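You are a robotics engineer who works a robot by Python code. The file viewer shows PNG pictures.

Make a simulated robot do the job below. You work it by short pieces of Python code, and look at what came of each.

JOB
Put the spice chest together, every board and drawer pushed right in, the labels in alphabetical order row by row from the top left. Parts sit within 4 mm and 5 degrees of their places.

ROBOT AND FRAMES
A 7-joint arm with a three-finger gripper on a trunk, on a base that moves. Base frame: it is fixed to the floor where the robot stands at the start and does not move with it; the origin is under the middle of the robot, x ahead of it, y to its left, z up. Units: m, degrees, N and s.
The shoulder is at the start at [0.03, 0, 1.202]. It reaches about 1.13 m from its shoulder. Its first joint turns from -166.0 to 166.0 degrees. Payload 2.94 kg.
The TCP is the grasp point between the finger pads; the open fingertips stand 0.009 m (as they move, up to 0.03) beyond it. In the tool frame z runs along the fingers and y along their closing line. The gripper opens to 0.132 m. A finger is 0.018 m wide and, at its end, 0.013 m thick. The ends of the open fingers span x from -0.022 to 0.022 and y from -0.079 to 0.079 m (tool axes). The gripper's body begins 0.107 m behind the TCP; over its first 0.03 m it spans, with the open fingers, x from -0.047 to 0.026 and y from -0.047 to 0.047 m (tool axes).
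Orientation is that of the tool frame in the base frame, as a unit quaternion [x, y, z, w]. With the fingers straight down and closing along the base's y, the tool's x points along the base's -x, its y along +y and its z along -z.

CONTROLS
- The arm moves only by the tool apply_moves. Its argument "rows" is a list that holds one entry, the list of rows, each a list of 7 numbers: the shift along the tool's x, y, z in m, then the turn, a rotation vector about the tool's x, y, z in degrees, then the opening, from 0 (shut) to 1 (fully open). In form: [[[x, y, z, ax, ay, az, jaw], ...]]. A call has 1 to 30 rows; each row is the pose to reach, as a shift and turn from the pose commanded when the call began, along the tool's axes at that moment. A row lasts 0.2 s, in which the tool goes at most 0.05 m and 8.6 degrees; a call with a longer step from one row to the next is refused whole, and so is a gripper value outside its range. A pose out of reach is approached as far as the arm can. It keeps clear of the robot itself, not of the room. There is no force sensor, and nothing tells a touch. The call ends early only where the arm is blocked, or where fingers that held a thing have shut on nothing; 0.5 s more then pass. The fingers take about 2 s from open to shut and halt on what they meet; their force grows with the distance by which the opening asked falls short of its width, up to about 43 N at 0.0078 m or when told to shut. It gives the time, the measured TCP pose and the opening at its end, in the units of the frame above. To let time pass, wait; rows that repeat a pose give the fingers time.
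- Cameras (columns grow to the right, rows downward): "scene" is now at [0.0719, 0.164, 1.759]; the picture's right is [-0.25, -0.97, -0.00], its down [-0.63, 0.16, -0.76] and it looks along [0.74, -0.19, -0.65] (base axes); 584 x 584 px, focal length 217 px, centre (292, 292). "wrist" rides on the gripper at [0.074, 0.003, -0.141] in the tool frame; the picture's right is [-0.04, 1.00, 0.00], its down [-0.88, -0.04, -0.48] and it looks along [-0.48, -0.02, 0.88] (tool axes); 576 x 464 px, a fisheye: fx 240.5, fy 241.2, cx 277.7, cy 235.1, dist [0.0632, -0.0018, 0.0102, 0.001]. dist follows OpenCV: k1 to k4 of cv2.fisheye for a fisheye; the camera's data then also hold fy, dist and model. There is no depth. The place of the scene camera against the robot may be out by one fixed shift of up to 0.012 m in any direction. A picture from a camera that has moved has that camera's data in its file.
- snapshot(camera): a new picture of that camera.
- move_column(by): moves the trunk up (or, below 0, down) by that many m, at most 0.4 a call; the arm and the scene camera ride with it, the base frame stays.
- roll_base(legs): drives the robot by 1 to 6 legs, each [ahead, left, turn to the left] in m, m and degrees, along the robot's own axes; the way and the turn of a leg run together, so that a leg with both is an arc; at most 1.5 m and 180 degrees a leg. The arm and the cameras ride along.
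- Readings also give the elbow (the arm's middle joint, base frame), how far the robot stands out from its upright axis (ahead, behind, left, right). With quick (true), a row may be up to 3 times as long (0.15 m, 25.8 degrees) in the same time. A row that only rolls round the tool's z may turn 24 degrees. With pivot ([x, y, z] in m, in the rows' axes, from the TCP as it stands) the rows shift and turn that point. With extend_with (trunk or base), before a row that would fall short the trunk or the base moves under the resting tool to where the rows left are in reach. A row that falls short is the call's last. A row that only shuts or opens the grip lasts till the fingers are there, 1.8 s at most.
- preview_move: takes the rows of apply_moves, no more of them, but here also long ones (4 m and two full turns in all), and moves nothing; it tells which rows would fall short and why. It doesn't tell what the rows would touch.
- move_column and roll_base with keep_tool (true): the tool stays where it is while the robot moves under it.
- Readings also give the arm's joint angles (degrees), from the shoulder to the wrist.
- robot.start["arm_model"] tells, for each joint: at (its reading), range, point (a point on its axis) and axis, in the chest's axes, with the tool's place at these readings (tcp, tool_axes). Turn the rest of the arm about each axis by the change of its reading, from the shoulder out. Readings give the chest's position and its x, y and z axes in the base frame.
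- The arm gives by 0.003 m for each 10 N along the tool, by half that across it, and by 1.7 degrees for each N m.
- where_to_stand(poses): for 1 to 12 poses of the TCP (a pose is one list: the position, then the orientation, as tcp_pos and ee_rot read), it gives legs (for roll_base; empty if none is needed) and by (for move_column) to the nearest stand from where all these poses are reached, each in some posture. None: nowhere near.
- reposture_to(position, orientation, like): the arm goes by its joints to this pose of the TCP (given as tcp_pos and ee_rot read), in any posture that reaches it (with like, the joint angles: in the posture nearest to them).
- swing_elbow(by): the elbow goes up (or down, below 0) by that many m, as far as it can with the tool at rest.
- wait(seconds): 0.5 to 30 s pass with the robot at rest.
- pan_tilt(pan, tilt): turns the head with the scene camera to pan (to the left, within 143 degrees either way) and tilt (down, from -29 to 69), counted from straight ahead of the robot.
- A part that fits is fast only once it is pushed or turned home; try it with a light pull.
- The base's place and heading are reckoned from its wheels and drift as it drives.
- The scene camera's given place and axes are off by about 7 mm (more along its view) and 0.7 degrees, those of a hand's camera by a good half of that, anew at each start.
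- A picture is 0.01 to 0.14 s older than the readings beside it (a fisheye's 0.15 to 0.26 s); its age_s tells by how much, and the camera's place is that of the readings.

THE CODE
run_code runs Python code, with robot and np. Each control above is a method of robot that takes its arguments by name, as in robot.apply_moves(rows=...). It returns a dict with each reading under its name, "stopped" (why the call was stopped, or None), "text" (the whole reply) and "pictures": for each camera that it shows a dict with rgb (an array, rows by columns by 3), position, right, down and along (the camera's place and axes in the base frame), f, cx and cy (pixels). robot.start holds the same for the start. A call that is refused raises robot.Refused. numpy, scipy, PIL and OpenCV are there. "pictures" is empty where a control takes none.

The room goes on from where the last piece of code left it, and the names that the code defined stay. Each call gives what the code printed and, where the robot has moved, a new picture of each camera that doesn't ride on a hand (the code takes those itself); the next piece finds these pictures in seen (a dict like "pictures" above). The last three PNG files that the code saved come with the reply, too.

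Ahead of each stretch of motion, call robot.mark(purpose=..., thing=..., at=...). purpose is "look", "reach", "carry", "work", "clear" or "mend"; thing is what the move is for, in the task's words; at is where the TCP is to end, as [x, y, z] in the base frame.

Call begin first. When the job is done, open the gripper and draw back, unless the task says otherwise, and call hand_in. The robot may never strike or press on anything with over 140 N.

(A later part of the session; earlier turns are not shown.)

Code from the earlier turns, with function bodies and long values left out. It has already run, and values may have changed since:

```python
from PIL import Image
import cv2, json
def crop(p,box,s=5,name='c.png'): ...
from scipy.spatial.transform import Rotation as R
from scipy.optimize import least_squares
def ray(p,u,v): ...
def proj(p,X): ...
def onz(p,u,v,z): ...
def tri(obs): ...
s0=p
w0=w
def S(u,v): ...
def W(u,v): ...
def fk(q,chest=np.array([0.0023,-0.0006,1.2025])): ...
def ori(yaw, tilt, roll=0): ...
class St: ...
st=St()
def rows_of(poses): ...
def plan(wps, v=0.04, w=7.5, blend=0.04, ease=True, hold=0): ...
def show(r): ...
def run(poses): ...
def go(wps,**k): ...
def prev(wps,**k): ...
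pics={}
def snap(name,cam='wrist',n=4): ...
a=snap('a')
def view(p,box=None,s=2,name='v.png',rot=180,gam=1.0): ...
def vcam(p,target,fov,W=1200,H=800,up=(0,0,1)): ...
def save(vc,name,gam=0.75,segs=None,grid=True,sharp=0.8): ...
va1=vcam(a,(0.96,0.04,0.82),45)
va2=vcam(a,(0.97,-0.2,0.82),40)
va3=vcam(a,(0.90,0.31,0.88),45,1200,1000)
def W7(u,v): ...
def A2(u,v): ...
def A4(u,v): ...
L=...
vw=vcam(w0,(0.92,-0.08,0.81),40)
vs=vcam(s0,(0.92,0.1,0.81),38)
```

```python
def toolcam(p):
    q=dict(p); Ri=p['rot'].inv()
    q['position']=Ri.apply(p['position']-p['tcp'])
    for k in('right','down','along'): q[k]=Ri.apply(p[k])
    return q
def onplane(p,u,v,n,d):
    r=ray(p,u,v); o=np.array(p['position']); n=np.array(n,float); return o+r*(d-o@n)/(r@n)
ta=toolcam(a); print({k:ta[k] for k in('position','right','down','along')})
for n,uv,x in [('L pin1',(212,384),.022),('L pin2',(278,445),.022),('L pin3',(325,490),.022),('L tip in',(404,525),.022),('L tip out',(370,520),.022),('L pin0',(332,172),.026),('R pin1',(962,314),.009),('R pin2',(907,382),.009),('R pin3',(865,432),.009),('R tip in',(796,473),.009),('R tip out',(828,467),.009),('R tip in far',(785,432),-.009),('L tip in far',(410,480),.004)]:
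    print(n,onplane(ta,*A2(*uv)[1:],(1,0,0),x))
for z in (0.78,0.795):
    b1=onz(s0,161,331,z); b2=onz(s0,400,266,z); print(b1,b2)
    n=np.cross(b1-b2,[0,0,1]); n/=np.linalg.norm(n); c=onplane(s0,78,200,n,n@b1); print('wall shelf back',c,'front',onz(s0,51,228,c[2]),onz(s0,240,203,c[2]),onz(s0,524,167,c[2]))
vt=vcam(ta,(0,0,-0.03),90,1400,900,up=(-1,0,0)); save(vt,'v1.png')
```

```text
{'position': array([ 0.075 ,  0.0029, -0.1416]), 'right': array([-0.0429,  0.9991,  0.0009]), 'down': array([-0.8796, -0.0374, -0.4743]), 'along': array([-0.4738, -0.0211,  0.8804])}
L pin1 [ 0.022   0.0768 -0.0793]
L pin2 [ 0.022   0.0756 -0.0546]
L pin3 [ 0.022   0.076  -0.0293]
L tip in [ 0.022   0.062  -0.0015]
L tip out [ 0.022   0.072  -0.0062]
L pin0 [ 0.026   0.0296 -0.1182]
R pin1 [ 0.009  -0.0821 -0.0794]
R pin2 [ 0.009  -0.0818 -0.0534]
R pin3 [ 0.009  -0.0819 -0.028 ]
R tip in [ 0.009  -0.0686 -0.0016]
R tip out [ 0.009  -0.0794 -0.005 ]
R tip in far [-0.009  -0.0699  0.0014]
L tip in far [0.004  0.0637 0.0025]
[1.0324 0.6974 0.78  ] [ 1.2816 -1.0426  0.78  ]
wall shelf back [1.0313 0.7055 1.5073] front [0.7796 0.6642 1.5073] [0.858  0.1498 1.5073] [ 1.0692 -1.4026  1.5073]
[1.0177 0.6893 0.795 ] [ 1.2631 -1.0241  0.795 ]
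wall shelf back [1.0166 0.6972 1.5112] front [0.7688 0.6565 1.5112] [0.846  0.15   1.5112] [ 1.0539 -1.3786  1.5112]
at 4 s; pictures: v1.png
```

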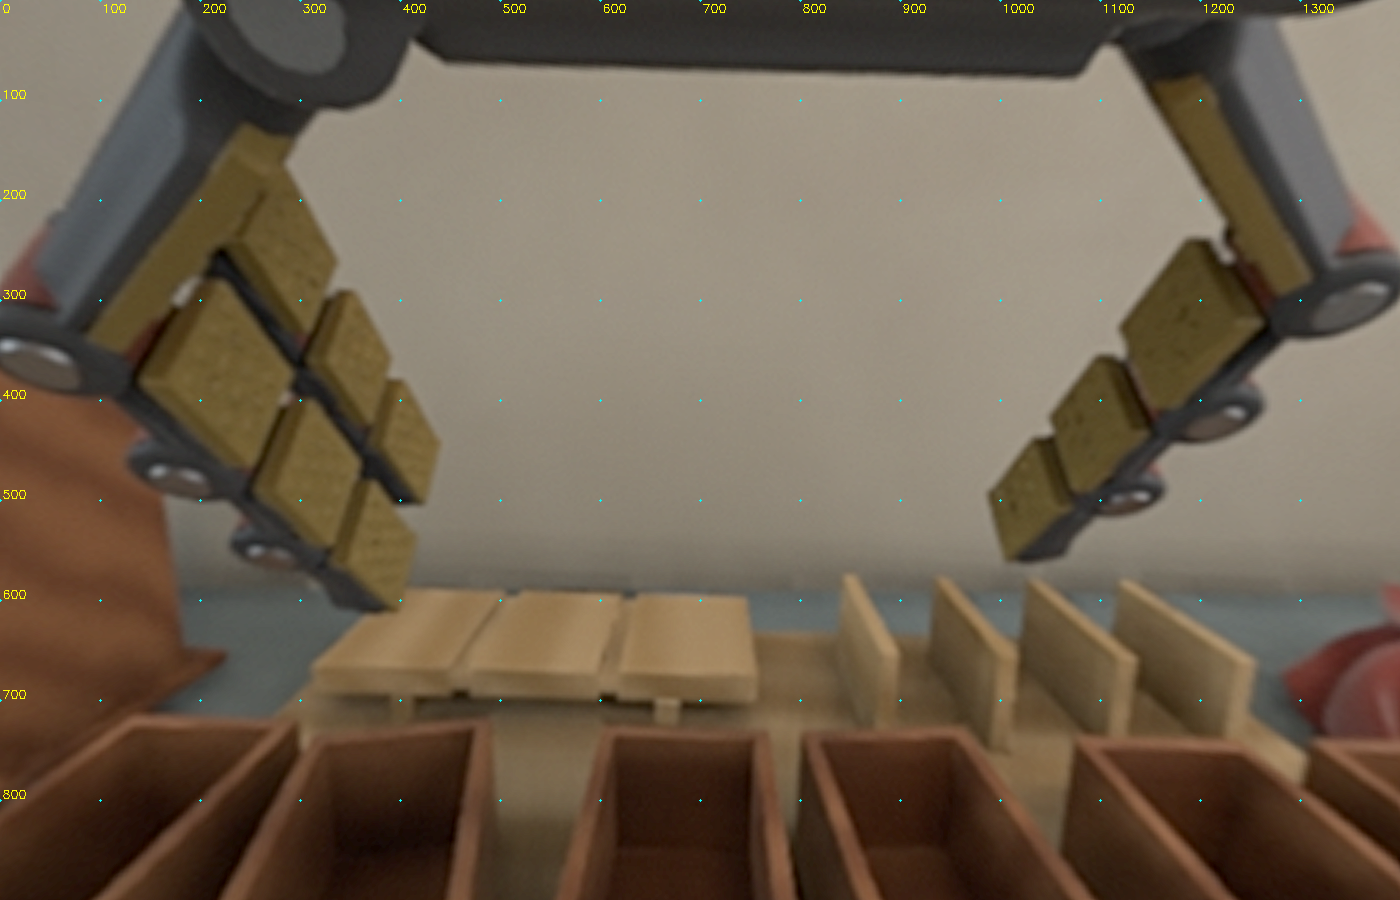

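```python
for z in (0.775,0.8):
    e1=onz(s0,150,452,z); e2=onz(*S(1250,447),z); n=np.cross(e1-e2,[0,0,1]); n/=np.linalg.norm(n); print(e1,e2,n,'dist from (0.14,0.12):',n@(e1-[0.14,0.12,0]))
poses=[[0.96,0.04,0.86]+list(ori(6,90,-90).as_quat()),[0.86,0.35,1.07]+list(ori(2,90,-90).as_quat()),[0.72,0.35,0.91]+list(ori(2,0,-90).as_quat()),[0.92,-0.29,0.87]+list(ori(6,50).as_quat())]
print(robot.where_to_stand(poses=[[float(x) for x in p_] for p_ in poses])['text'])
print(st.r['text'])
for u,v in [(280,46),(335,104),(386,66),(300,90)]: print(onz(w0,u,v,0.1))
```

```text
[0.4233 0.6246 0.775 ] [ 0.5924 -0.5605  0.775 ] [ 0.99    0.1413 -0.    ] dist from (0.14,0.12): 0.3517272142881578
[0.4144 0.6129 0.8   ] [ 0.5792 -0.5421  0.8   ] [ 0.99    0.1413 -0.    ] dist from (0.14,0.12): 0.3412361695820425
legs: [[0.225, 0.075, 0.0]]
by: 0.0
time: 4.2
tcp_pos: [0.7727, -0.0688, 0.9622]
ee_rot: [-0.066, 0.921, 0.026, 0.384]
width: 0.1321
joint angles: [9.9, 0.4, 83.7, 49.3, 78.6, 12.8, -91.2]
elbow: [0.2548, -0.0385, 1.4054]
joints allow a turn about the tool's z of: [330.0, -100.0]
trunk travel left (down, up): [-0.266, 0.274]
robot x, y, heading: [-0.0014, -0.0, -0.2]
stands out: [0.795, 0.27, 0.275, 0.27]
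chest position: [0.0058, -0.0003, 1.2003]
chest axes: [[1.0, 0.0, -0.0046], [0.0, 1.0, -0.0003], [0.0046, 0.0003, 1.0]]
head pan, tilt: [-14.2, 40.4]
[-0.0052 -0.266   0.1   ]
[ 0.2817 -0.0066  0.1   ]
[0.074  0.2581 0.1   ]
[ 0.2133 -0.1787  0.1   ]
at 4 s; pictures: scene
```

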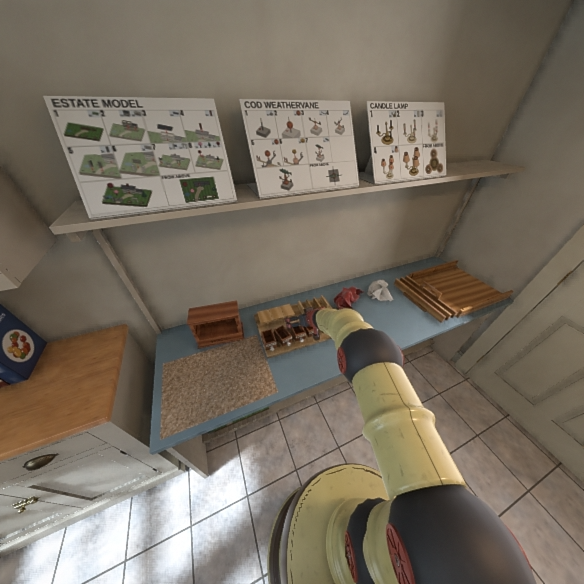

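```python
robot.mark(purpose='reach',thing='shelf board',at=[0.92,0.04,0.96])
r=robot.roll_base(legs=[[0.15,0.11,0]]); print(r['text'])
r=robot.move_column(by=-0.2,keep_tool=True); print(r['text'])
def sync(r):
    st.r=r; st.p=np.array(r['tcp_pos']); st.R=R.from_quat(r['ee_rot'])
sync(r)
b=snap('b'); sb=snap('sb','scene')
view(b,None,2,'v.png')
prev([((0.955,0.04,0.93),ori(6,90,-90),1)])
```

```text
time: 6.1
tcp_pos: [0.9218, 0.0429, 0.9641]
ee_rot: [-0.066, 0.921, 0.026, 0.384]
width: 0.1321
joint angles: [10.0, 0.0, 83.9, 49.4, 78.6, 12.8, -91.3]
elbow: [0.4044, 0.0728, 1.4072]
trunk travel left (down, up): [-0.266, 0.274]
robot x, y, heading: [0.1495, 0.1151, 0.1]
stands out: [0.794, 0.291, 0.274, 0.27]
chest position: [0.1566, 0.1114, 1.201]
chest axes: [[1.0, 0.0019, -0.0039], [-0.0019, 1.0, 0.0003], [0.0039, -0.0002, 1.0]]
head pan, tilt: [-14.2, 40.4]
time: 8.1
tcp_pos: [0.9209, 0.0428, 0.9622]
ee_rot: [-0.066, 0.921, 0.026, 0.383]
width: 0.1321
joint angles: [10.0, -0.1, 83.7, 49.4, 76.9, 12.9, -89.5]
elbow: [0.4024, 0.071, 1.4054]
out of reach, approached as far as the arm can: row 1
trunk travel left (down, up): [-0.262, 0.278]
robot x, y, heading: [0.1492, 0.1149, 0.1]
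stands out: [0.795, 0.291, 0.275, 0.27]
chest position: [0.1565, 0.1109, 1.1977]
chest axes: [[1.0, 0.0019, -0.0047], [-0.0019, 1.0, -0.0003], [0.0047, 0.0003, 1.0]]
head pan, tilt: [-14.2, 40.4]
15 every row is in reach
at 8 s; pictures: scene, v.png
```

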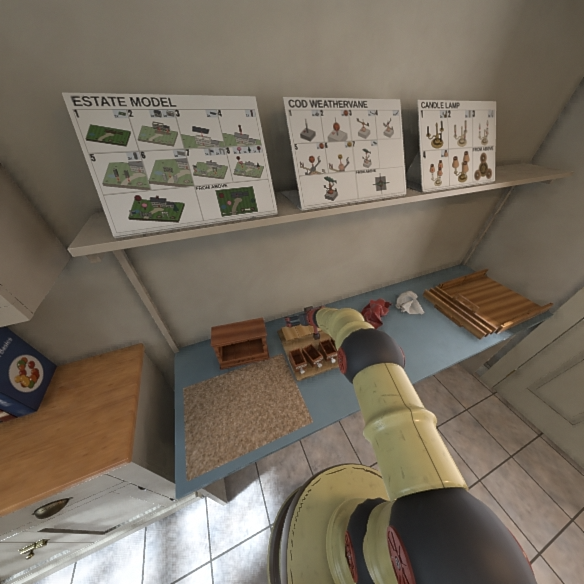

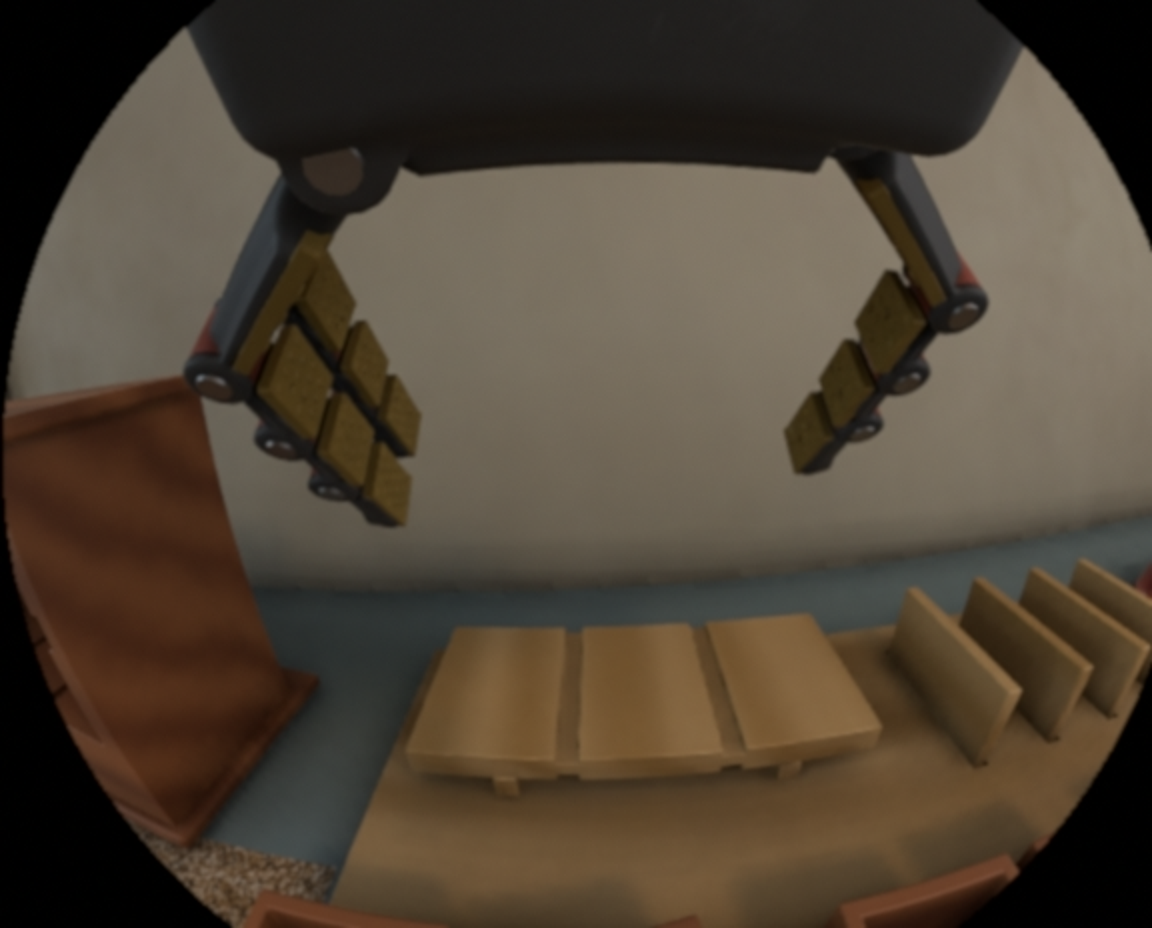

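```python
vb1=vcam(b,(0.95,0.035,0.835),62); save(vb1,'v1.png')
vb2=vcam(b,(0.95,-0.19,0.84),40); save(vb2,'v2.png')
vb3=vcam(b,(0.90,0.24,0.89),60,1200,1100); save(vb3,'v3.png',0.6)
```

```text
at 8 s; pictures: v1.png, v2.png, v3.png
```

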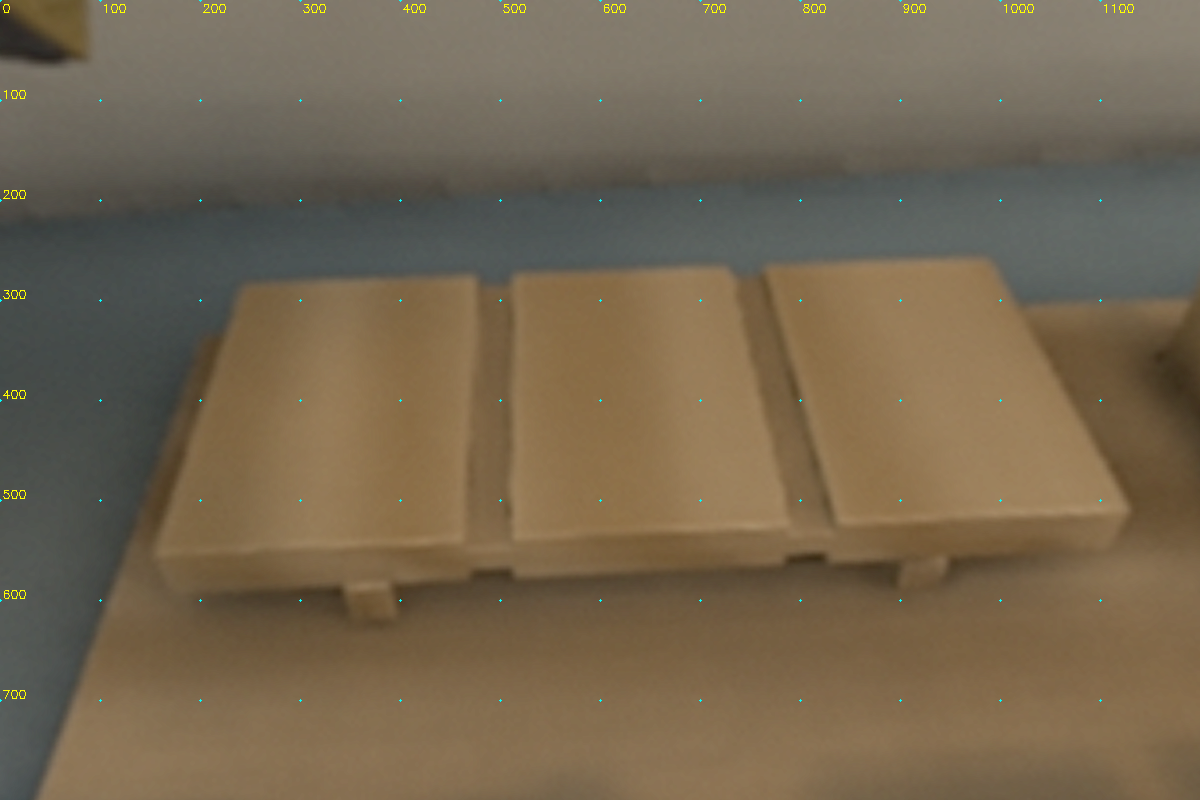

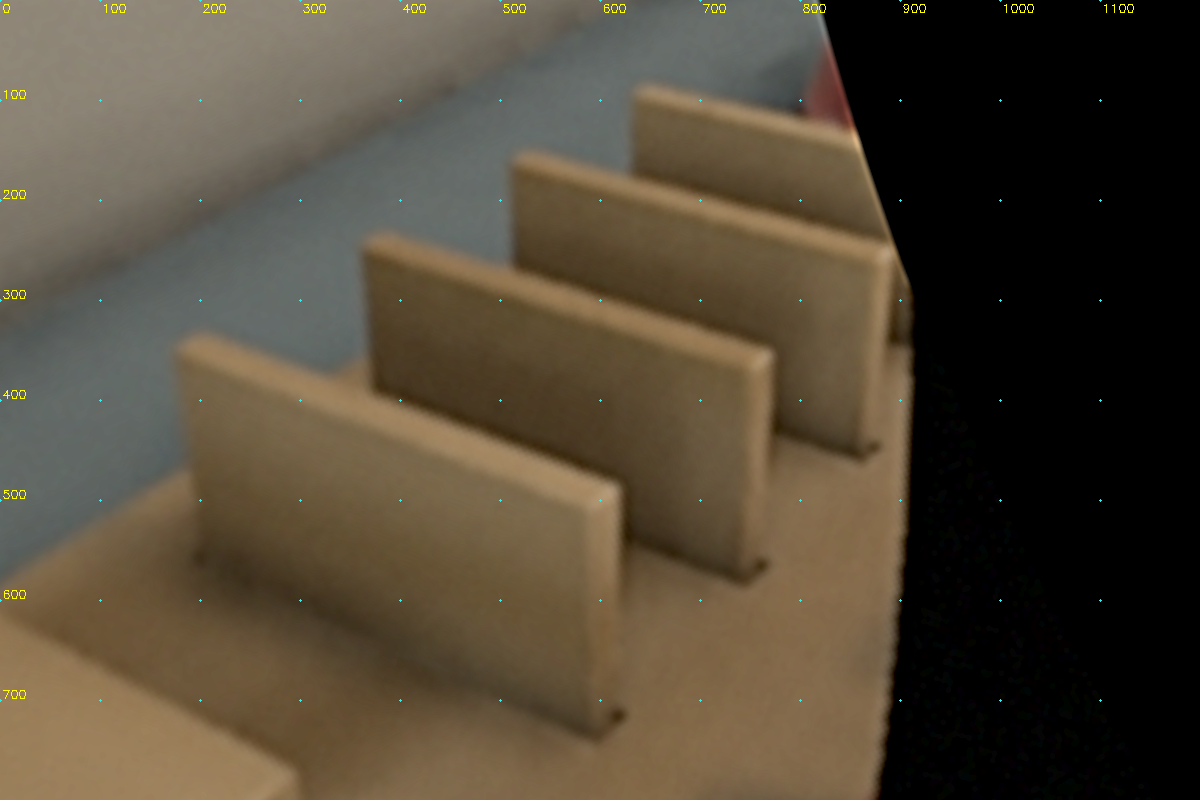

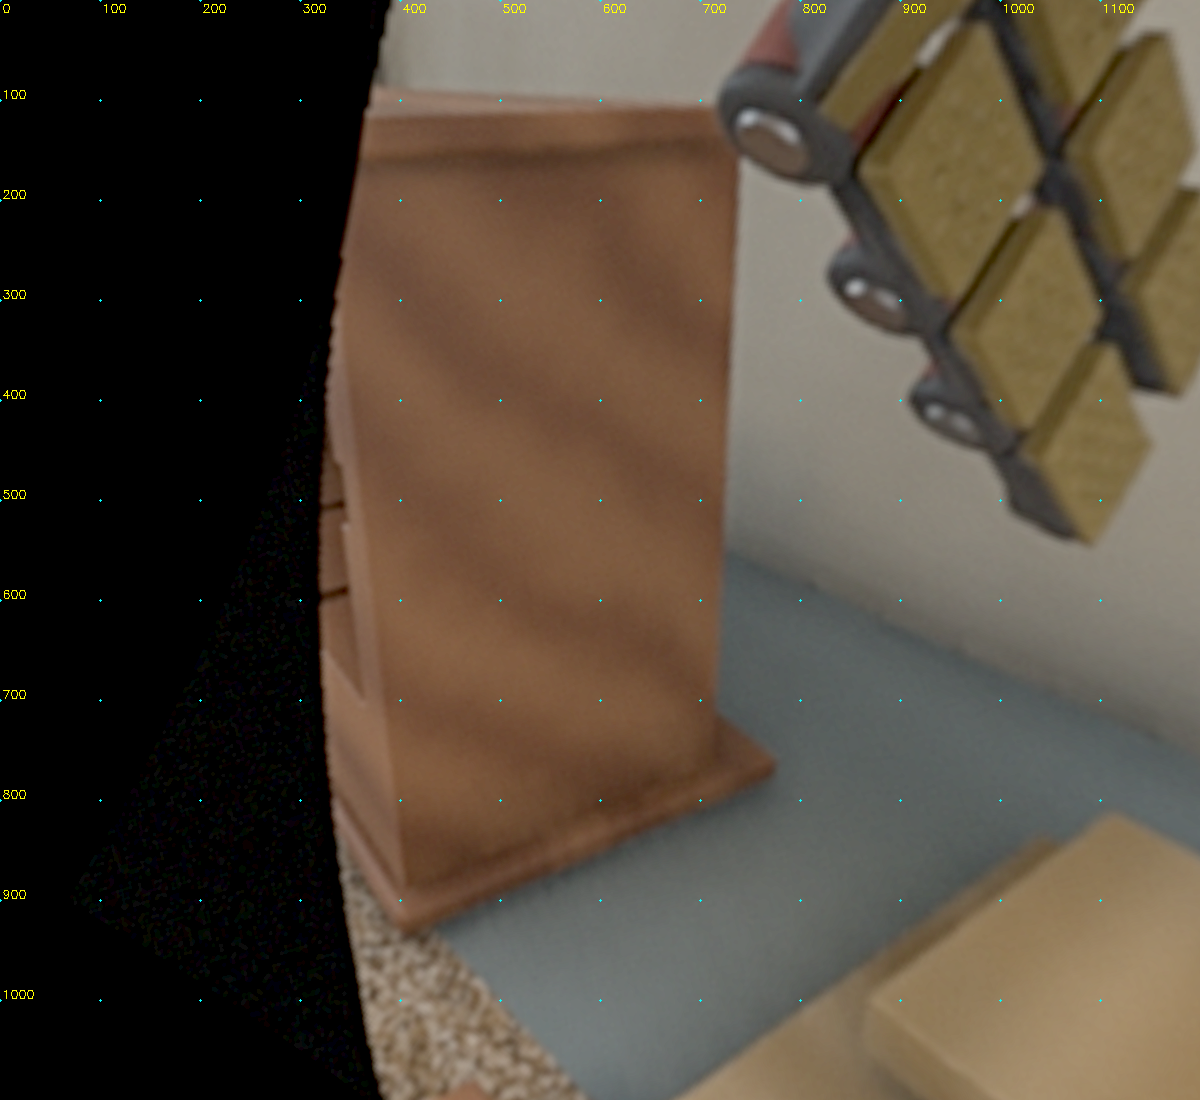

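```python
L={'s nr':[(va1,1036,460),(vb1,1130,508)],'s fr':[(va1,1032,302),(vb1,992,258)],'s nl':[(va1,204,366),(vb1,156,553)],
's nr b':[(va1,1030,512),(vb1,1112,547)],'s nl b':[(va1,208,413),(vb1,170,591)],
'g1 f':[(va1,540,254),(vb1,477,276)],'g2 f':[(va1,770,275),(vb1,731,267)],
'rail':[(va1,846,535),(vb1,920,586)],
'd1 far':[(va2,278,208),(vb2,191,339)],'d1 near':[(va2,392,366),(vb2,606,492)],
'd2 far':[(va2,479,178),(vb2,376,236)],'d2 near':[(va2,624,320),(vb2,762,356)],'d2 nb':[(va2,622,508),(vb2,748,574)],
'd3 far':[(va2,660,151),(vb2,523,154)],'d3 near':[(va2,838,278),(vb2,884,250)],'d4 far':[(va2,828,125),(vb2,644,87)],
'c base fr':[(va3,585,840),(vb3,408,936)],'c base br':[(va3,888,718),(vb3,776,762)],'c open br':[(va3,550,626),(vb3,362,705)],'c gr b':[(va3,548,462),(vb3,343,524)]}
for n,o in L.items(): print(n,*tri(o))
print(onz(b,*proj(b,onz(vb1,600,195,0.8)),0.8))
```

```text
s nr [ 0.9121 -0.0789  0.8486] [array([-6.5,  6.4]), array([ 6.8, -7.1])]
s fr [ 0.9986 -0.0694  0.8495] [array([-4.6,  5.5]), array([ 4.5, -5.9])]
s nl [0.8855 0.117  0.8516] [array([-3.6,  0.3]), array([ 4.5, -1.8])]
s nr b [ 0.9117 -0.0795  0.8357] [array([-5.9,  5.4]), array([ 5.8, -6. ])]
s nl b [0.8864 0.1187 0.8377] [array([-4. ,  0.3]), array([ 4.9, -2. ])]
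g1 f [0.9783 0.0671 0.8524] [array([-5.7,  3.6]), array([ 5.6, -5. ])]
g2 f [0.9879 0.0012 0.8514] [array([-5.3,  5. ]), array([ 5., -6.])]
rail [ 0.9074 -0.04    0.8238] [array([-4.6,  3.5]), array([ 4.3, -4.3])]
d1 far [ 0.9909 -0.1263  0.8693] [array([-3.4, 10.9]), array([  0.7, -15.1])]
d1 near [ 0.9037 -0.136   0.8682] [array([-2.8,  7.8]), array([  0.4, -10.4])]
d2 far [ 0.9966 -0.1765  0.8694] [array([-2.8, 10.3]), array([  0.4, -13.2])]
d2 near [ 0.9092 -0.1851  0.8686] [array([-2.3,  7.4]), array([ 0.4, -9.1])]
d2 nb [ 0.9091 -0.1844  0.8233] [array([-4.4, 11.1]), array([  0.6, -13.8])]
d3 far [ 1.0019 -0.2258  0.8696] [array([-2.4,  9.5]), array([  0.4, -11.4])]
d3 near [ 0.9156 -0.2357  0.8685] [array([-2.3,  8.1]), array([ 0.5, -9.2])]
d4 far [ 1.0075 -0.2757  0.8698] [array([-2.4,  9.6]), array([  0.5, -10.9])]
c base fr [0.8285 0.2143 0.8128] [array([2.6, 1.9]), array([-2.8, -2.2])]
c base br [0.9428 0.2111 0.8229] [array([-0.6, -0.2]), array([0.6, 0.3])]
c open br [0.8286 0.2316 0.8708] [array([2.3, 2.4]), array([-2.7, -2.8])]
c gr b [0.8295 0.2332 0.917 ] [array([2.3, 3.5]), array([-3. , -4.3])]
[1.099  0.0435 0.8   ]
at 8 s; pictures: none, as the robot has not moved
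```

```python
robot.mark(purpose='reach',thing='shelf board',at=[0.945,0.027,0.915])
go([((0.945,0.027,0.915),ori(7,90,-90),1)])
c=snap('c'); view(c,None,2,'v.png',rot=0)
vc1=vcam(c,(0.945,0.01,0.845),75,1300,900,up=(1,0,0)); save(vc1,'v1.png')
```

```text
t 11.6 tcp [0.9468 0.0274 0.9157] err mm [1.8 0.4 0.7] rot err [-0.08 -0.09 -0.03] w 0.1321 q [6.5, 43.9, 36.3, 39.3, 0.0, 59.9, -103.4] chest z 1.1984 stopped None
at 12 s; pictures: scene, v.png, v1.png
```

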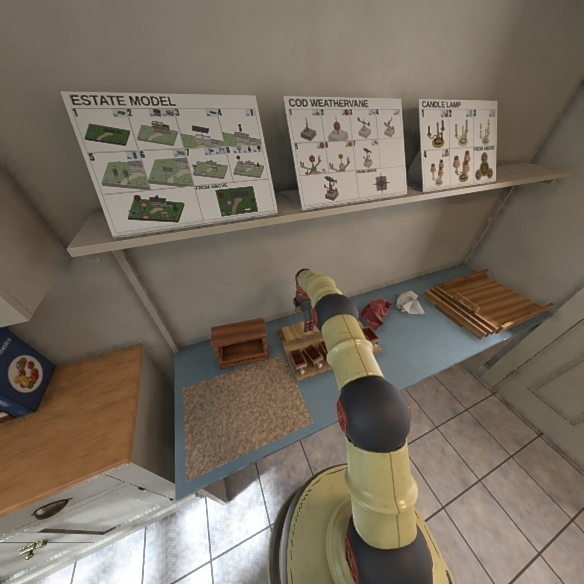

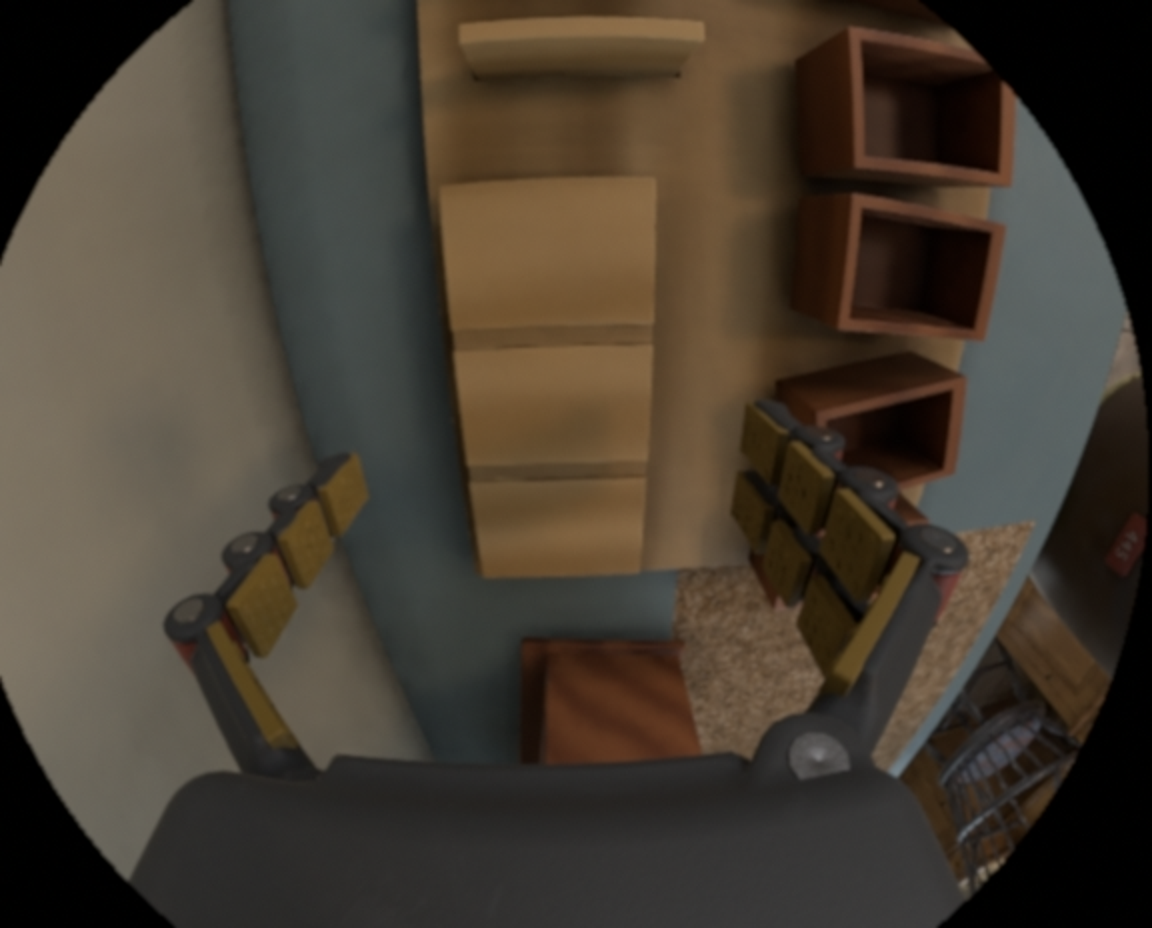

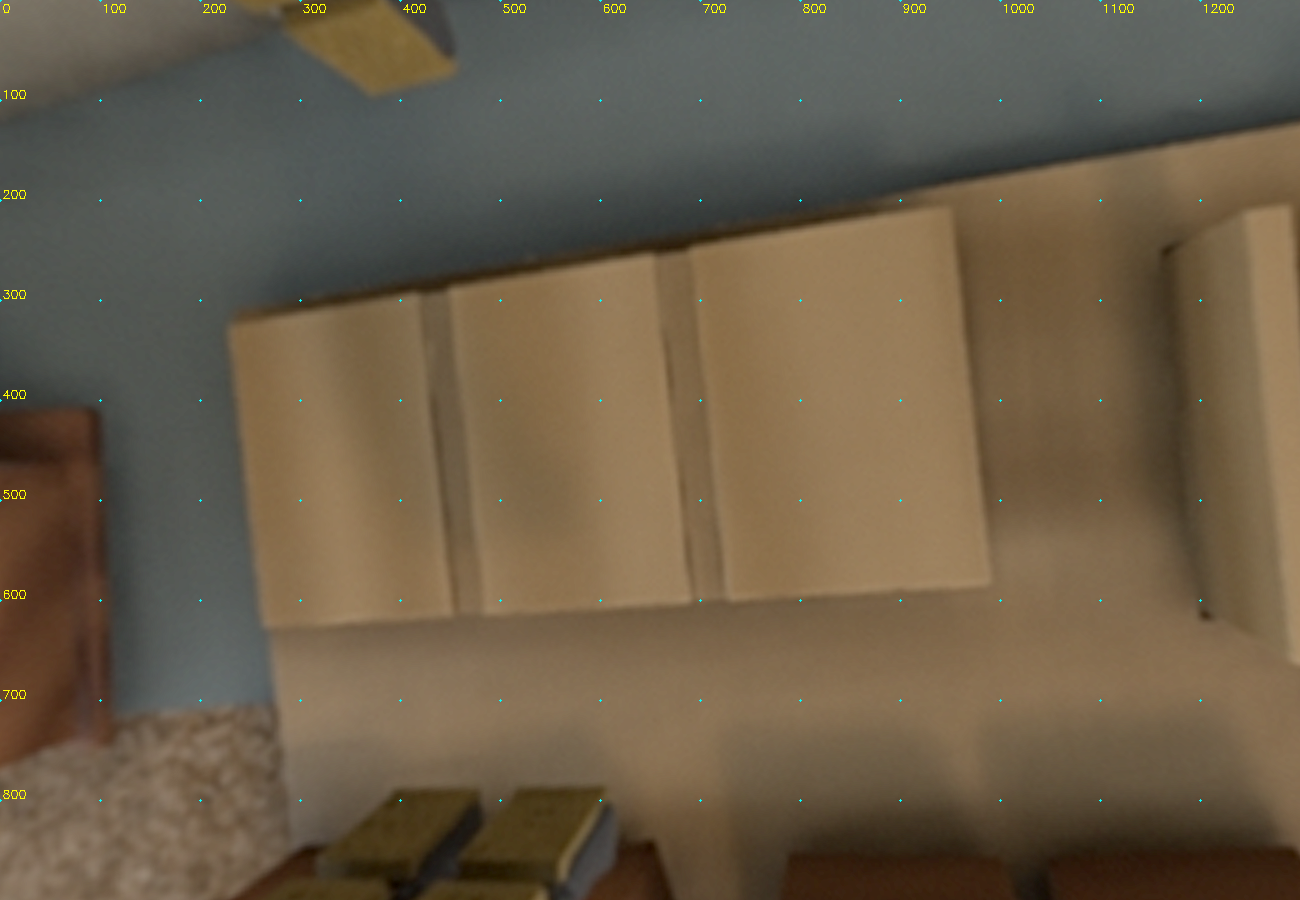

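```python
lib=r'''
from scipy.ndimage import map_coordinates, gaussian_filter
def Rz(d): return R.from_euler('z',d,degrees=True).as_matrix()
def rv(v): return R.from_rotvec(np.radians(v)).as_matrix()
def camR(p):
    M=np.stack([p['right'],p['down'],p['along']],1); U,_,Vt=np.linalg.svd(M); return U@Vt
PV={}; PS={}; P0={}
def par(n,v,s):
    PV[n]=np.atleast_1d(np.array(v,float)); P0[n]=PV[n].copy(); PS[n]=np.ones(len(PV[n]))*s
def toolpose(vn,V=None):
    V=V or PV; p=pics[vn]
    if 'Rt' not in p:
        p['Rt']=camR(p)@MR.T; p['tt']=np.array(p['position'])-p['Rt']@MT
    Rt,tt=p['Rt'],p['tt']
    if 'v_'+vn in V: e=V['v_'+vn]; Rt=rv(e[3:])@Rt; tt=tt+e[:3]
    if vn in('a','w0'): e=V['odo']; Rt=Rz(e[2])@Rt; tt=Rz(e[2])@tt+[e[0],e[1],0]
    return Rt,tt
def cam(vn,V=None,tool=False):
    V=V or PV; q=dict(pics[vn]); Rt,tt=(np.eye(3),np.zeros(3)) if tool else toolpose(vn,V); m=V['mount']
    M=Rt@rv(m[3:])@MR; q['position']=tt+Rt@(MT+m[:3]); q['right'],q['down'],q['along']=M.T; return q
def bedges(lo,hi,which='xyz'):
    E=[]; B=np.array([lo,hi],float)
    for ax in range(3):
        if 'xyz'[ax] not in which: continue
        o=[i for i in range(3) if i!=ax]
        for i in (0,1):
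            for j in (0,1):
                A=np.zeros((2,3)); A[:,ax]=B[:,ax]; A[:,o[0]]=B[i,o[0]]; A[:,o[1]]=B[j,o[1]]; E.append(A)
    return E
def m_shelf(V):
    D,W,T,g,gw,gd=V['shelf']; ys=[(-W/2,-g-gw/2),(-g+gw/2,g-gw/2),(g+gw/2,W/2)]
    Bx=[((-D/2,y0,-T/2),(D/2,y1,T/2)) for y0,y1 in ys]; E=[]
    for lo,hi in Bx: E+=bedges(lo,hi,'xy')
    E+=bedges((-D/2,-W/2,-T/2),(D/2,W/2,T/2),'z')
    return np.array(E),Bx+[((-D/2,-W/2,-T/2+gd),(D/2,W/2,T/2-gd))]
def m_div(V):  # origin: middle of top face
    D,T,H=V['div']; b=((-D/2,-T/2,-H),(D/2,T/2,0)); return np.array(bedges(*b)),[b]
def m_drw(V):  # origin: middle of front face
    L,W,H,t,tf,lw,l0,l1=V['drw']; E=bedges((0,-W/2,-H/2),(L,W/2,H/2))
    E+=[e for e in bedges((tf,-W/2+t,0),(L-t,W/2-t,H/2),'xy') if e[0,2]>0]
    E+=[e for e in bedges((-0.0004,-lw/2,l0),(1,lw/2,l1),'yz') if e[0,0]<0]
    return np.array(E),[((0,-W/2,-H/2),(L,W/2,H/2)),((-0.026,-0.012,-0.02),(-0.01,0.012,0.005)),((-0.012,-0.006,-0.014),(0,0.006,0.0))]
def m_chest(V): # origin: front face, middle of the opening
    ow,oh,sh,sd,g,gw,gd,ww,dd,di,zt0,zt1,ov,zb1,zb0,bb=V['chest']; E=[]
    def L(a,b): E.append(np.array([a,b],float))
    for s in(1,-1):
        for y0,y1 in [(-ow,-g-gw/2),(-g+gw/2,g-gw/2),(g+gw/2,ow)]: L((0,y0,s*oh),(0,y1,s*oh))
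        for t in(1,-1):
            L((0,s*ow,t*sh),(0,s*ow,t*oh))
            L((0,s*g-gw/2,t*(oh+gd)),(0,s*g+gw/2,t*(oh+gd)))
            L((0,s*ow,t*sh),(di,s*ow,t*sh))
            L((0,s*g+t*gw/2,-oh),(di,s*g+t*gw/2,-oh))
            L((0,s*ow,t*sh),(0,s*(ow+sd),t*sh))
            for k in(1,-1): L((0,s*g+k*gw/2,t*oh),(0,s*g+k*gw/2,t*(oh+gd)))
        L((0,s*(ow+sd),-sh),(0,s*(ow+sd),sh))
    E+=bedges((0,-ww,zb1),(dd,ww,zt0),'z')
    top=((-ov,-ww-ov,zt0),(dd,ww+ov,zt1)); base=((-ov,-ww-ov,zb0),(bb,ww+ov,zb1))
    E+=[e for e in bedges(*top,'xy') if e[0,2]>(zt0+zt1)/2]+bedges(*base,'xy')
    Bx=[top,base,((0,-ww,zb1),(dd,ww,-oh-gd)),((0,-ww,oh+gd),(dd,ww,zt0)),((di,-ww,zb1),(dd,ww,zt0)),((0,ow+sd,zb1),(dd,ww,zt0)),((0,-ww,zb1),(dd,-ow-sd,zt0))]
    for z0,z1 in[(sh,oh+gd),(-oh-gd,-sh)]: Bx+=[((0,ow,z0),(dd,ww,z1)),((0,-ww,z0),(dd,-ow,z1))]
    for y0,y1 in [(-ow,-g-gw/2),(-g+gw/2,g-gw/2),(g+gw/2,ow)]: Bx+=[((0,y0,oh),(dd,y1,zt0)),((0,y0,zb1),(dd,y1,-oh))]
    return np.array(E),Bx
def m_tray(V):
    D,W=V['tray']; b=((-D,-W,-0.012),(0,0,0)); return np.array([e for e in bedges(*b,'xy') if e[0,2]>-0.005]),[b]
MOD=dict(shelf=m_shelf,div=m_div,drw=m_drw,chest=m_chest,tray=m_tray)
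SC={}   # view -> list of (model, pose name); pose names starting with h_ ride with the tool
HB={}   # base rotation of held poses
def opose(pn,vn=None,V=None):
    V=V or PV; e=V[pn]; Ro=Rz(e[5])@rv([e[3],e[4],0]); t=e[:3]
    if pn.startswith('h_'):
        Ro=HB[pn]@Ro; t=HB[pn]@t
        if vn is not None: Rt,tt=toolpose(vn,V); Ro=Rt@Ro; t=tt+Rt@t
    return Ro,t
def tipz(w): return 0.009+np.sqrt(0.0615**2-(w/2-0.0195)**2)-np.sqrt(0.0615**2-(0.066-0.0195)**2)
def gboxes(w):
    z=tipz(w)+0.002; h=w/2; m=0.002
    return [((-0.022-m,h-m,z-0.095),(0.022+m,h+0.023,z-0.022)),((-0.009-m,-h-0.023,z-0.095),(0.009+m,-h+m,z-0.022)),((-0.022-m,h-m,z-0.03),(0.022+m,h+0.015,z)),((-0.009-m,-h-0.015,z-0.03),(0.009+m,-h+m,z)),((-0.047,-0.05,-0.2),(0.028,0.05,-0.103)),((-0.024,min(h,0.02),-0.125),(0.024,max(h+0.022,0.045),z-0.08)),((-0.011,-max(h+0.022,0.045),-0.125),(0.011,-min(h,0.02),z-0.08))]
def hit(o,X,Ro,t,boxes,sh=0.0002):
    ol=(o-t)@Ro; d=(X-t)@Ro-ol; d=np.where(np.abs(d)<1e-12,1e-12,d); H=np.zeros(len(X),bool)
    for lo,hi in boxes:
        t0=(np.array(lo)+sh-ol)/d; t1=(np.array(hi)-sh-ol)/d
        n=np.minimum(t0,t1).max(1); f=np.maximum(t0,t1).min(1); H|=(n<f)&(n<1)&(f>0)
    return H
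def samples(vn,step=3.0,trim=2.0):
    C=cam(vn); o=C['position']; occ=[]; out=[]
    for m,pn in SC[vn]: occ.append((*opose(pn,vn),MOD[m](PV)[1]))
    occ.append((*toolpose(vn),gboxes(pics[vn].get('w',0.132))))
    for m,pn in SC[vn]:
        Ro,t=opose(pn,vn); E=MOD[m](PV)[0]@Ro.T+t
        for i,(A,B) in enumerate(E):
            l=np.linalg.norm(np.diff(proj(C,np.linspace(A,B,6)),axis=0),axis=1).sum()
            if l<2*trim+1 or l>1500: continue
            s=np.linspace(trim/l,1-trim/l,max(2,int(l/step))); X=A+s[:,None]*(B-A); uv=proj(C,X)
            ok=(uv[:,0]>5)&(uv[:,0]<570)&(uv[:,1]>5)&(uv[:,1]<372)&(np.hypot(uv[:,0]-278,uv[:,1]-235)<288)
            if not ok.any(): continue
            for oc in occ: ok&=~hit(o,X,*oc)
            if ok.any():
                tg=proj(C,X+(B-A)*1e-3)-uv; tg/=np.linalg.norm(tg,axis=1)[:,None]
                out.append((m,pn,i,s[ok],uv[ok],np.stack([-tg[ok,1],tg[ok,0]],1)))
    return out
OBS={}; PTS=[]; SKIP=set()
def measure(vn,rng=3.0,thr=2.5):
    im=np.sqrt(pics[vn]['rgb'].astype(float)*128); im=gaussian_filter(im,(0.5,0.5,0)); ds=np.arange(-rng-0.5,rng+0.51,0.25); O=[]
    for m,pn,i,s,uv,n in samples(vn):
        if (vn,pn) in SKIP or (m,i) in SKIP or (vn,pn,i) in SKIP: continue
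        tg=np.stack([n[:,1],-n[:,0]],1); pr=0
        for k in(-1,0,1):
            Q=uv[:,None]+ds[None,:,None]*n[:,None]+k*tg[:,None]
            pr=pr+cv2.remap(im.astype(np.float32),Q[...,0].astype(np.float32),Q[...,1].astype(np.float32),cv2.INTER_LANCZOS4)/3
        g=np.linalg.norm(pr[:,4:]-pr[:,:-4],axis=2); d=ds[2:-2]
        k=(g*np.exp(-0.5*(d/(rng*1.2))**2)).argmax(1); ar=np.arange(len(k))
        for _ in range(3):
            k=np.clip(k,1,len(d)-2); k=k+np.stack([g[ar,k-1],g[ar,k],g[ar,k+1]],1).argmax(1)-1
        ok=(k>0)&(k<len(d)-1)&(g[ar,k]>thr); k=np.clip(k,1,len(d)-2)
        g0,g1,g2=g[ar,k-1],g[ar,k],g[ar,k+1]; off=d[k]+0.25*np.clip(0.5*(g0-g2)/(g0-2*g1+g2-1e-9),-1,1)
        if ok.any(): O.append((m,pn,np.full(ok.sum(),i),s[ok],(uv+off[:,None]*n)[ok],n[ok],np.clip(g1[ok]/12,0.3,1)))
    G={}
    for o in O: G.setdefault(o[:2],[]).append(o[2:])
    OBS[vn]={k:[np.concatenate(x) for x in zip(*v)] for k,v in G.items()}
def srcuv(vc,u,v): return proj(vc['src'],vc['position']+ray(vc,u,v))
EXTRA=[]
def resid(V,views,det=False):
    out=[]; ME={}; D={}
    for vn in views:
        C=cam(vn,V)
        for (m,pn),(i,s,uv,n,w) in OBS.get(vn,{}).items():
            if m not in ME: ME[m]=MOD[m](V)[0]
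            E=ME[m][i]; Ro,t=opose(pn,vn,V); X=(E[:,0]+s[:,None]*(E[:,1]-E[:,0]))@Ro.T+t
            e=((proj(C,X)-uv)*n).sum(1); D[vn,pn]=(len(e),round(float(np.median(np.abs(e))),2))
            out.append(w*np.sign(e)*0.5*np.sqrt(np.log1p((e/0.5)**2))/0.6)
    for f in EXTRA: out.append(np.ravel(f(V)))
    return D if det else np.concatenate(out)
def solve(views,free,it=8):
    free=[n for n in free if n in PV]; idx={}; k=0
    for n in free: m=np.where(PS[n]>0)[0]; idx[n]=(m,slice(k,k+len(m))); k+=len(m)
    def un(x):
        V=dict(PV)
        for n,(m,s) in idx.items(): v=PV[n].copy(); v[m]=P0[n][m]+x[s]*PS[n][m]; V[n]=v
        return V
    x0=np.concatenate([((PV[n]-P0[n])[m]/PS[n][m]) for n,(m,s) in idx.items()])
    r=least_squares(lambda x:np.concatenate([resid(un(x0+x),views),x0+x]),np.zeros(k),max_nfev=it,x_scale=1.0)
    PV.update(un(x0+r.x)); sd=np.sqrt(np.diag(np.linalg.inv(r.jac.T@r.jac))); SD={}
    for n,(m,s) in idx.items(): v=np.zeros(len(PV[n])); v[m]=sd[s]*PS[n][m]; SD[n]=v
    return SD
def fit(views,free,rngs=(4,2.5,1.5),pr=True):
    for rg in rngs:
        for vn in views: measure(vn,rg)
        SD=solve(views,free)
    if pr:
        for n in SD: print(n,PV[n],'+-',SD[n])
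        print(resid(PV,views,True))
    return SD
def overlay(vn,target,fov,name,W=1300,H=900,up=(0,0,1),gam=0.7,draw=True,segs=None):
    C=cam(vn); vc=vcam(C,target,fov,W,H,up); sg=list(segs or [])
    if draw:
        for m,pn,i,s,uv,n in samples(vn,1.5,0.3):
            Ro,t=opose(pn,vn); A,B=MOD[m](PV)[0][i]@Ro.T+t; d=(B-A)/np.linalg.norm(B-A)*0.0002
            for x in s:
                X=A+x*(B-A)
                if (X-vc['position'])@vc['along']>0.02: sg.append((X-d,X+d))
    save(vc,name,gam,sg); return vc
'''
open('lib.py','w').write(lib); exec(lib)
w0['tcp']=np.array(robot.start['tcp_pos']); w0['rot']=R.from_quat(robot.start['ee_rot']); pics['w0']=w0
for n in('w0','a','b','c'):
    t=toolcam(pics[n]); print(n,t['position'],R.from_matrix(camR(t)).as_rotvec(degrees=True))
r=robot.snapshot(camera='wrist'); print(r.keys())
r=robot.preview_move(rows=[[[0,0,0,0,0,0,1]]]); print(r.keys())
```

```text
w0 [ 0.0731  0.0023 -0.1389] [-22.0992 -22.7944  90.472 ]
a [ 0.075   0.0029 -0.1416] [-21.8001 -22.8362  90.3815]
b [ 0.0744  0.0032 -0.1392] [-21.9412 -22.8054  90.3553]
c [ 0.0745  0.0033 -0.1397] [-21.8305 -22.9633  90.3768]
dict_keys(['stopped', 'text', 'taken', 'pictures'])
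dict_keys(['stopped', 'text', 'every row is in reach', 'pictures'])
at 12 s; pictures: scene
```

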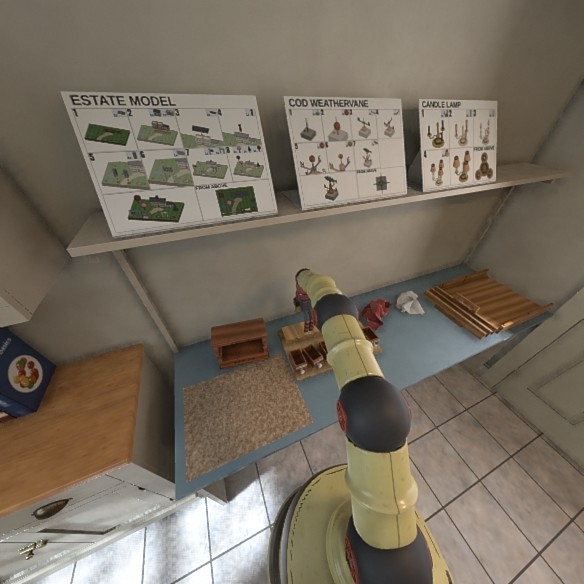

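```python
MT=np.array([0.0742,0.003,-0.1405]); MR=R.from_matrix([camR(toolcam(pics[n])) for n in('w0','a','b','c')]).mean().as_matrix()
par('mount',np.zeros(6),np.array([.0025,.0025,.0035,.35,.35,.35])); par('odo',[0,0,0],np.array([.004,.004,.3]))
VS=np.array([.0007]*3+[.1]*3)
for n in('w0','a','b','c'): par('v_'+n,np.zeros(6),VS)
FLAT=np.array([.02,.02,.02,0,0,5])
par('shelf',[.088,.198,.014,.033,.010,.003],np.array([.005,.01,.003,.003,.002,0]))
par('p_shelf',[.942,.024,.843,0,0,7],FLAT)
par('div',[.088,.008,.048],np.array([.005,.002,0]))
for i,(x,y) in enumerate([(.947,-.131),(.953,-.181),(.959,-.231),(.965,-.281)]): par('p_d%d'%(i+1),[x,y,.869,0,0,6.5],np.array([.02,.02,.02,2,0,3]))
MP=[]
def mp(vn,vc,u,v,pn,f): MP.append((vn,srcuv(vc,u,v),pn,f))
def sc(a,b,c): return lambda V:V['shelf'][:3]/2*[a,b,c]
for vn,vc,lst in [('a',va1,[(1036,460,-1,-1,1),(1032,302,1,-1,1),(204,366,-1,1,1),(1030,512,-1,-1,-1),(208,413,-1,1,-1)]),('b',vb1,[(1130,508,-1,-1,1),(992,258,1,-1,1),(156,553,-1,1,1),(241,285,1,1,1),(1112,547,-1,-1,-1),(170,591,-1,1,-1)]),('c',vc1,[(991,584,-1,-1,1),(950,206,1,-1,1),(263,629,-1,1,1),(229,324,1,1,1)])]:
    for u,v,*k in lst: mp(vn,vc,u,v,'p_shelf',sc(*k))
def dc(a): return lambda V:np.array([a*V['div'][0]/2,0,0])
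for n in('d1 far','d1 near','d2 far','d2 near','d3 far','d3 near','d4 far'):
    for vn,o in zip('ab',L[n]): mp(vn,*o,'p_'+n[:2],dc(1 if 'far' in n else -1))
mp('a',va2,1030,242,'p_d4',dc(-1))
def mpres(V):
    o=[]; C={}
    for vn,uv,pn,f in MP:
        if vn not in C: C[vn]=cam(vn,V)
        Ro,t=opose(pn,vn,V); o.append((proj(C[vn],Ro@f(V)+t)-uv)/0.6)
    return np.array(o)
par('fing',[.009,.013,.009,-.012,-.048,-.072,.066],np.array([.0005,.0003,.001,.01,.01,.01,.0003]))
FP=[((1010,562),0,1,2),((989,494),0,-1,2),((1042,440),0,-1,3),((1071,508),0,1,3),((400,611),1,1,2),((417,540),1,-1,2),((372,480),1,-1,3),((350,552),1,1,3),((424,505),-1,1,2),((440,445),-1,-1,2),((1197,240),0,-1,5),((1120,326),0,-1,4),((1160,412),0,1,4),((1243,322),0,1,5),((222,281),1,-1,5),((292,375),1,-1,4),((247,470),1,1,4),((163,372),1,1,5),((337,262),-1,-1,4)]
FP=[(srcuv(vt,*x[0]),)+x[1:] for x in FP]
def fres(V):
    f=V['fing']; X=np.array([[k*f[1]+s*f[0],f[6]*(1 if k else -1),f[z]] for uv,k,s,z in FP]); return (proj(cam('a',V,True),X)-np.array([x[0] for x in FP]))/0.8
EXTRA[:]=[mpres,fres]
fr=['mount','odo','fing','v_a','v_b','v_c','shelf','p_shelf','div','p_d1','p_d2','p_d3','p_d4']
SD=solve([],fr,30)
for n in SD: print(n,PV[n],SD[n])
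print(fres(PV).round(1).T, mpres(PV).round(1).T)
```

```text
mount [-0.0017  0.0021  0.0056 -0.2509  0.8187 -0.3729] [0.0004 0.0006 0.0011 0.1642 0.1578 0.1519]
odo [ 0.0017  0.0018 -0.0028] [0.0018 0.0028 0.1741]
fing [ 0.0082  0.0127  0.0081 -0.0186 -0.0501 -0.0696  0.0664] [0.0001 0.0002 0.0009 0.001  0.001  0.001  0.0003]
v_a [ 0.0001  0.0001 -0.0006  0.0626  0.0648 -0.0164] [0.0007 0.0007 0.0006 0.089  0.0949 0.0976]
v_b [-0.     -0.0002 -0.0002 -0.0069 -0.0628 -0.0469] [0.0007 0.0006 0.0005 0.0867 0.0964 0.092 ]
v_c [-0.      0.0001  0.0008  0.0263 -0.0001  0.0602] [0.0007 0.0006 0.0006 0.0979 0.0993 0.0927]
shelf [0.0871 0.198  0.0123 0.033  0.01   0.003 ] [0.0008 0.0015 0.0005 0.003  0.002  0.    ]
p_shelf [0.944  0.0295 0.8377 0.     0.     6.965 ] [0.0007 0.0006 0.0013 0.     0.     0.2188]
div [0.0857 0.008  0.048 ] [0.001 0.002 0.   ]
p_d1 [ 0.9479 -0.1247  0.8643 -0.      0.      7.1866] [0.0015 0.0014 0.0015 2.     0.     0.6275]
p_d2 [ 0.9538 -0.1736  0.8647 -0.      0.      6.6085] [0.0017 0.0019 0.0015 2.     0.     0.7106]
p_d3 [ 0.9602 -0.2229  0.8648  0.      0.      6.9849] [0.0019 0.0024 0.0016 2.     0.     0.8129]
p_d4 [ 0.9659 -0.272   0.8649  0.      0.      7.098 ] [0.0029 0.0033 0.0019 2.     0.     1.0128]
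[[ 0.1 -1.7  0.1  2.3  1.4  1.   1.   1.6  0.3  0.7  0.7 -1.2  0.6 -0.2 -0.1 -0.1 -2.2 -1.9 -1.1]
 [-1.2 -2.4  1.6  0.1 -0.3 -0.3  0.2 -2.7 -0.2 -0.3  2.  -1.4  1.   0.9  0.9  0.2  1.9 -1.9  0.7]] [[-0.2  0.1 -0.   0.4 -0.6 -0.6  0.8  0.5 -0.4  0.8 -1.2 -0.5 -0.3 -0.3  1.5  0.5 -0.5 -0.3  0.3  0.5 -0.4 -0.4  0.3  0.1 -0.1 -0.1  0.1  0.1 -0.2
   0. ]
 [-1.   0.   0.1  0.1  1.  -1.2  0.1 -0.4  1.1 -0.3  0.2 -0.6 -0.5  0.7  1.2 -0.8  0.5  0.5 -0.3 -0.5  0.7  0.3 -0.5 -0.4  0.6  0.1 -0.3 -0.7  0.5
   0.1]]
at 12 s; pictures: none, as the robot has not moved
```

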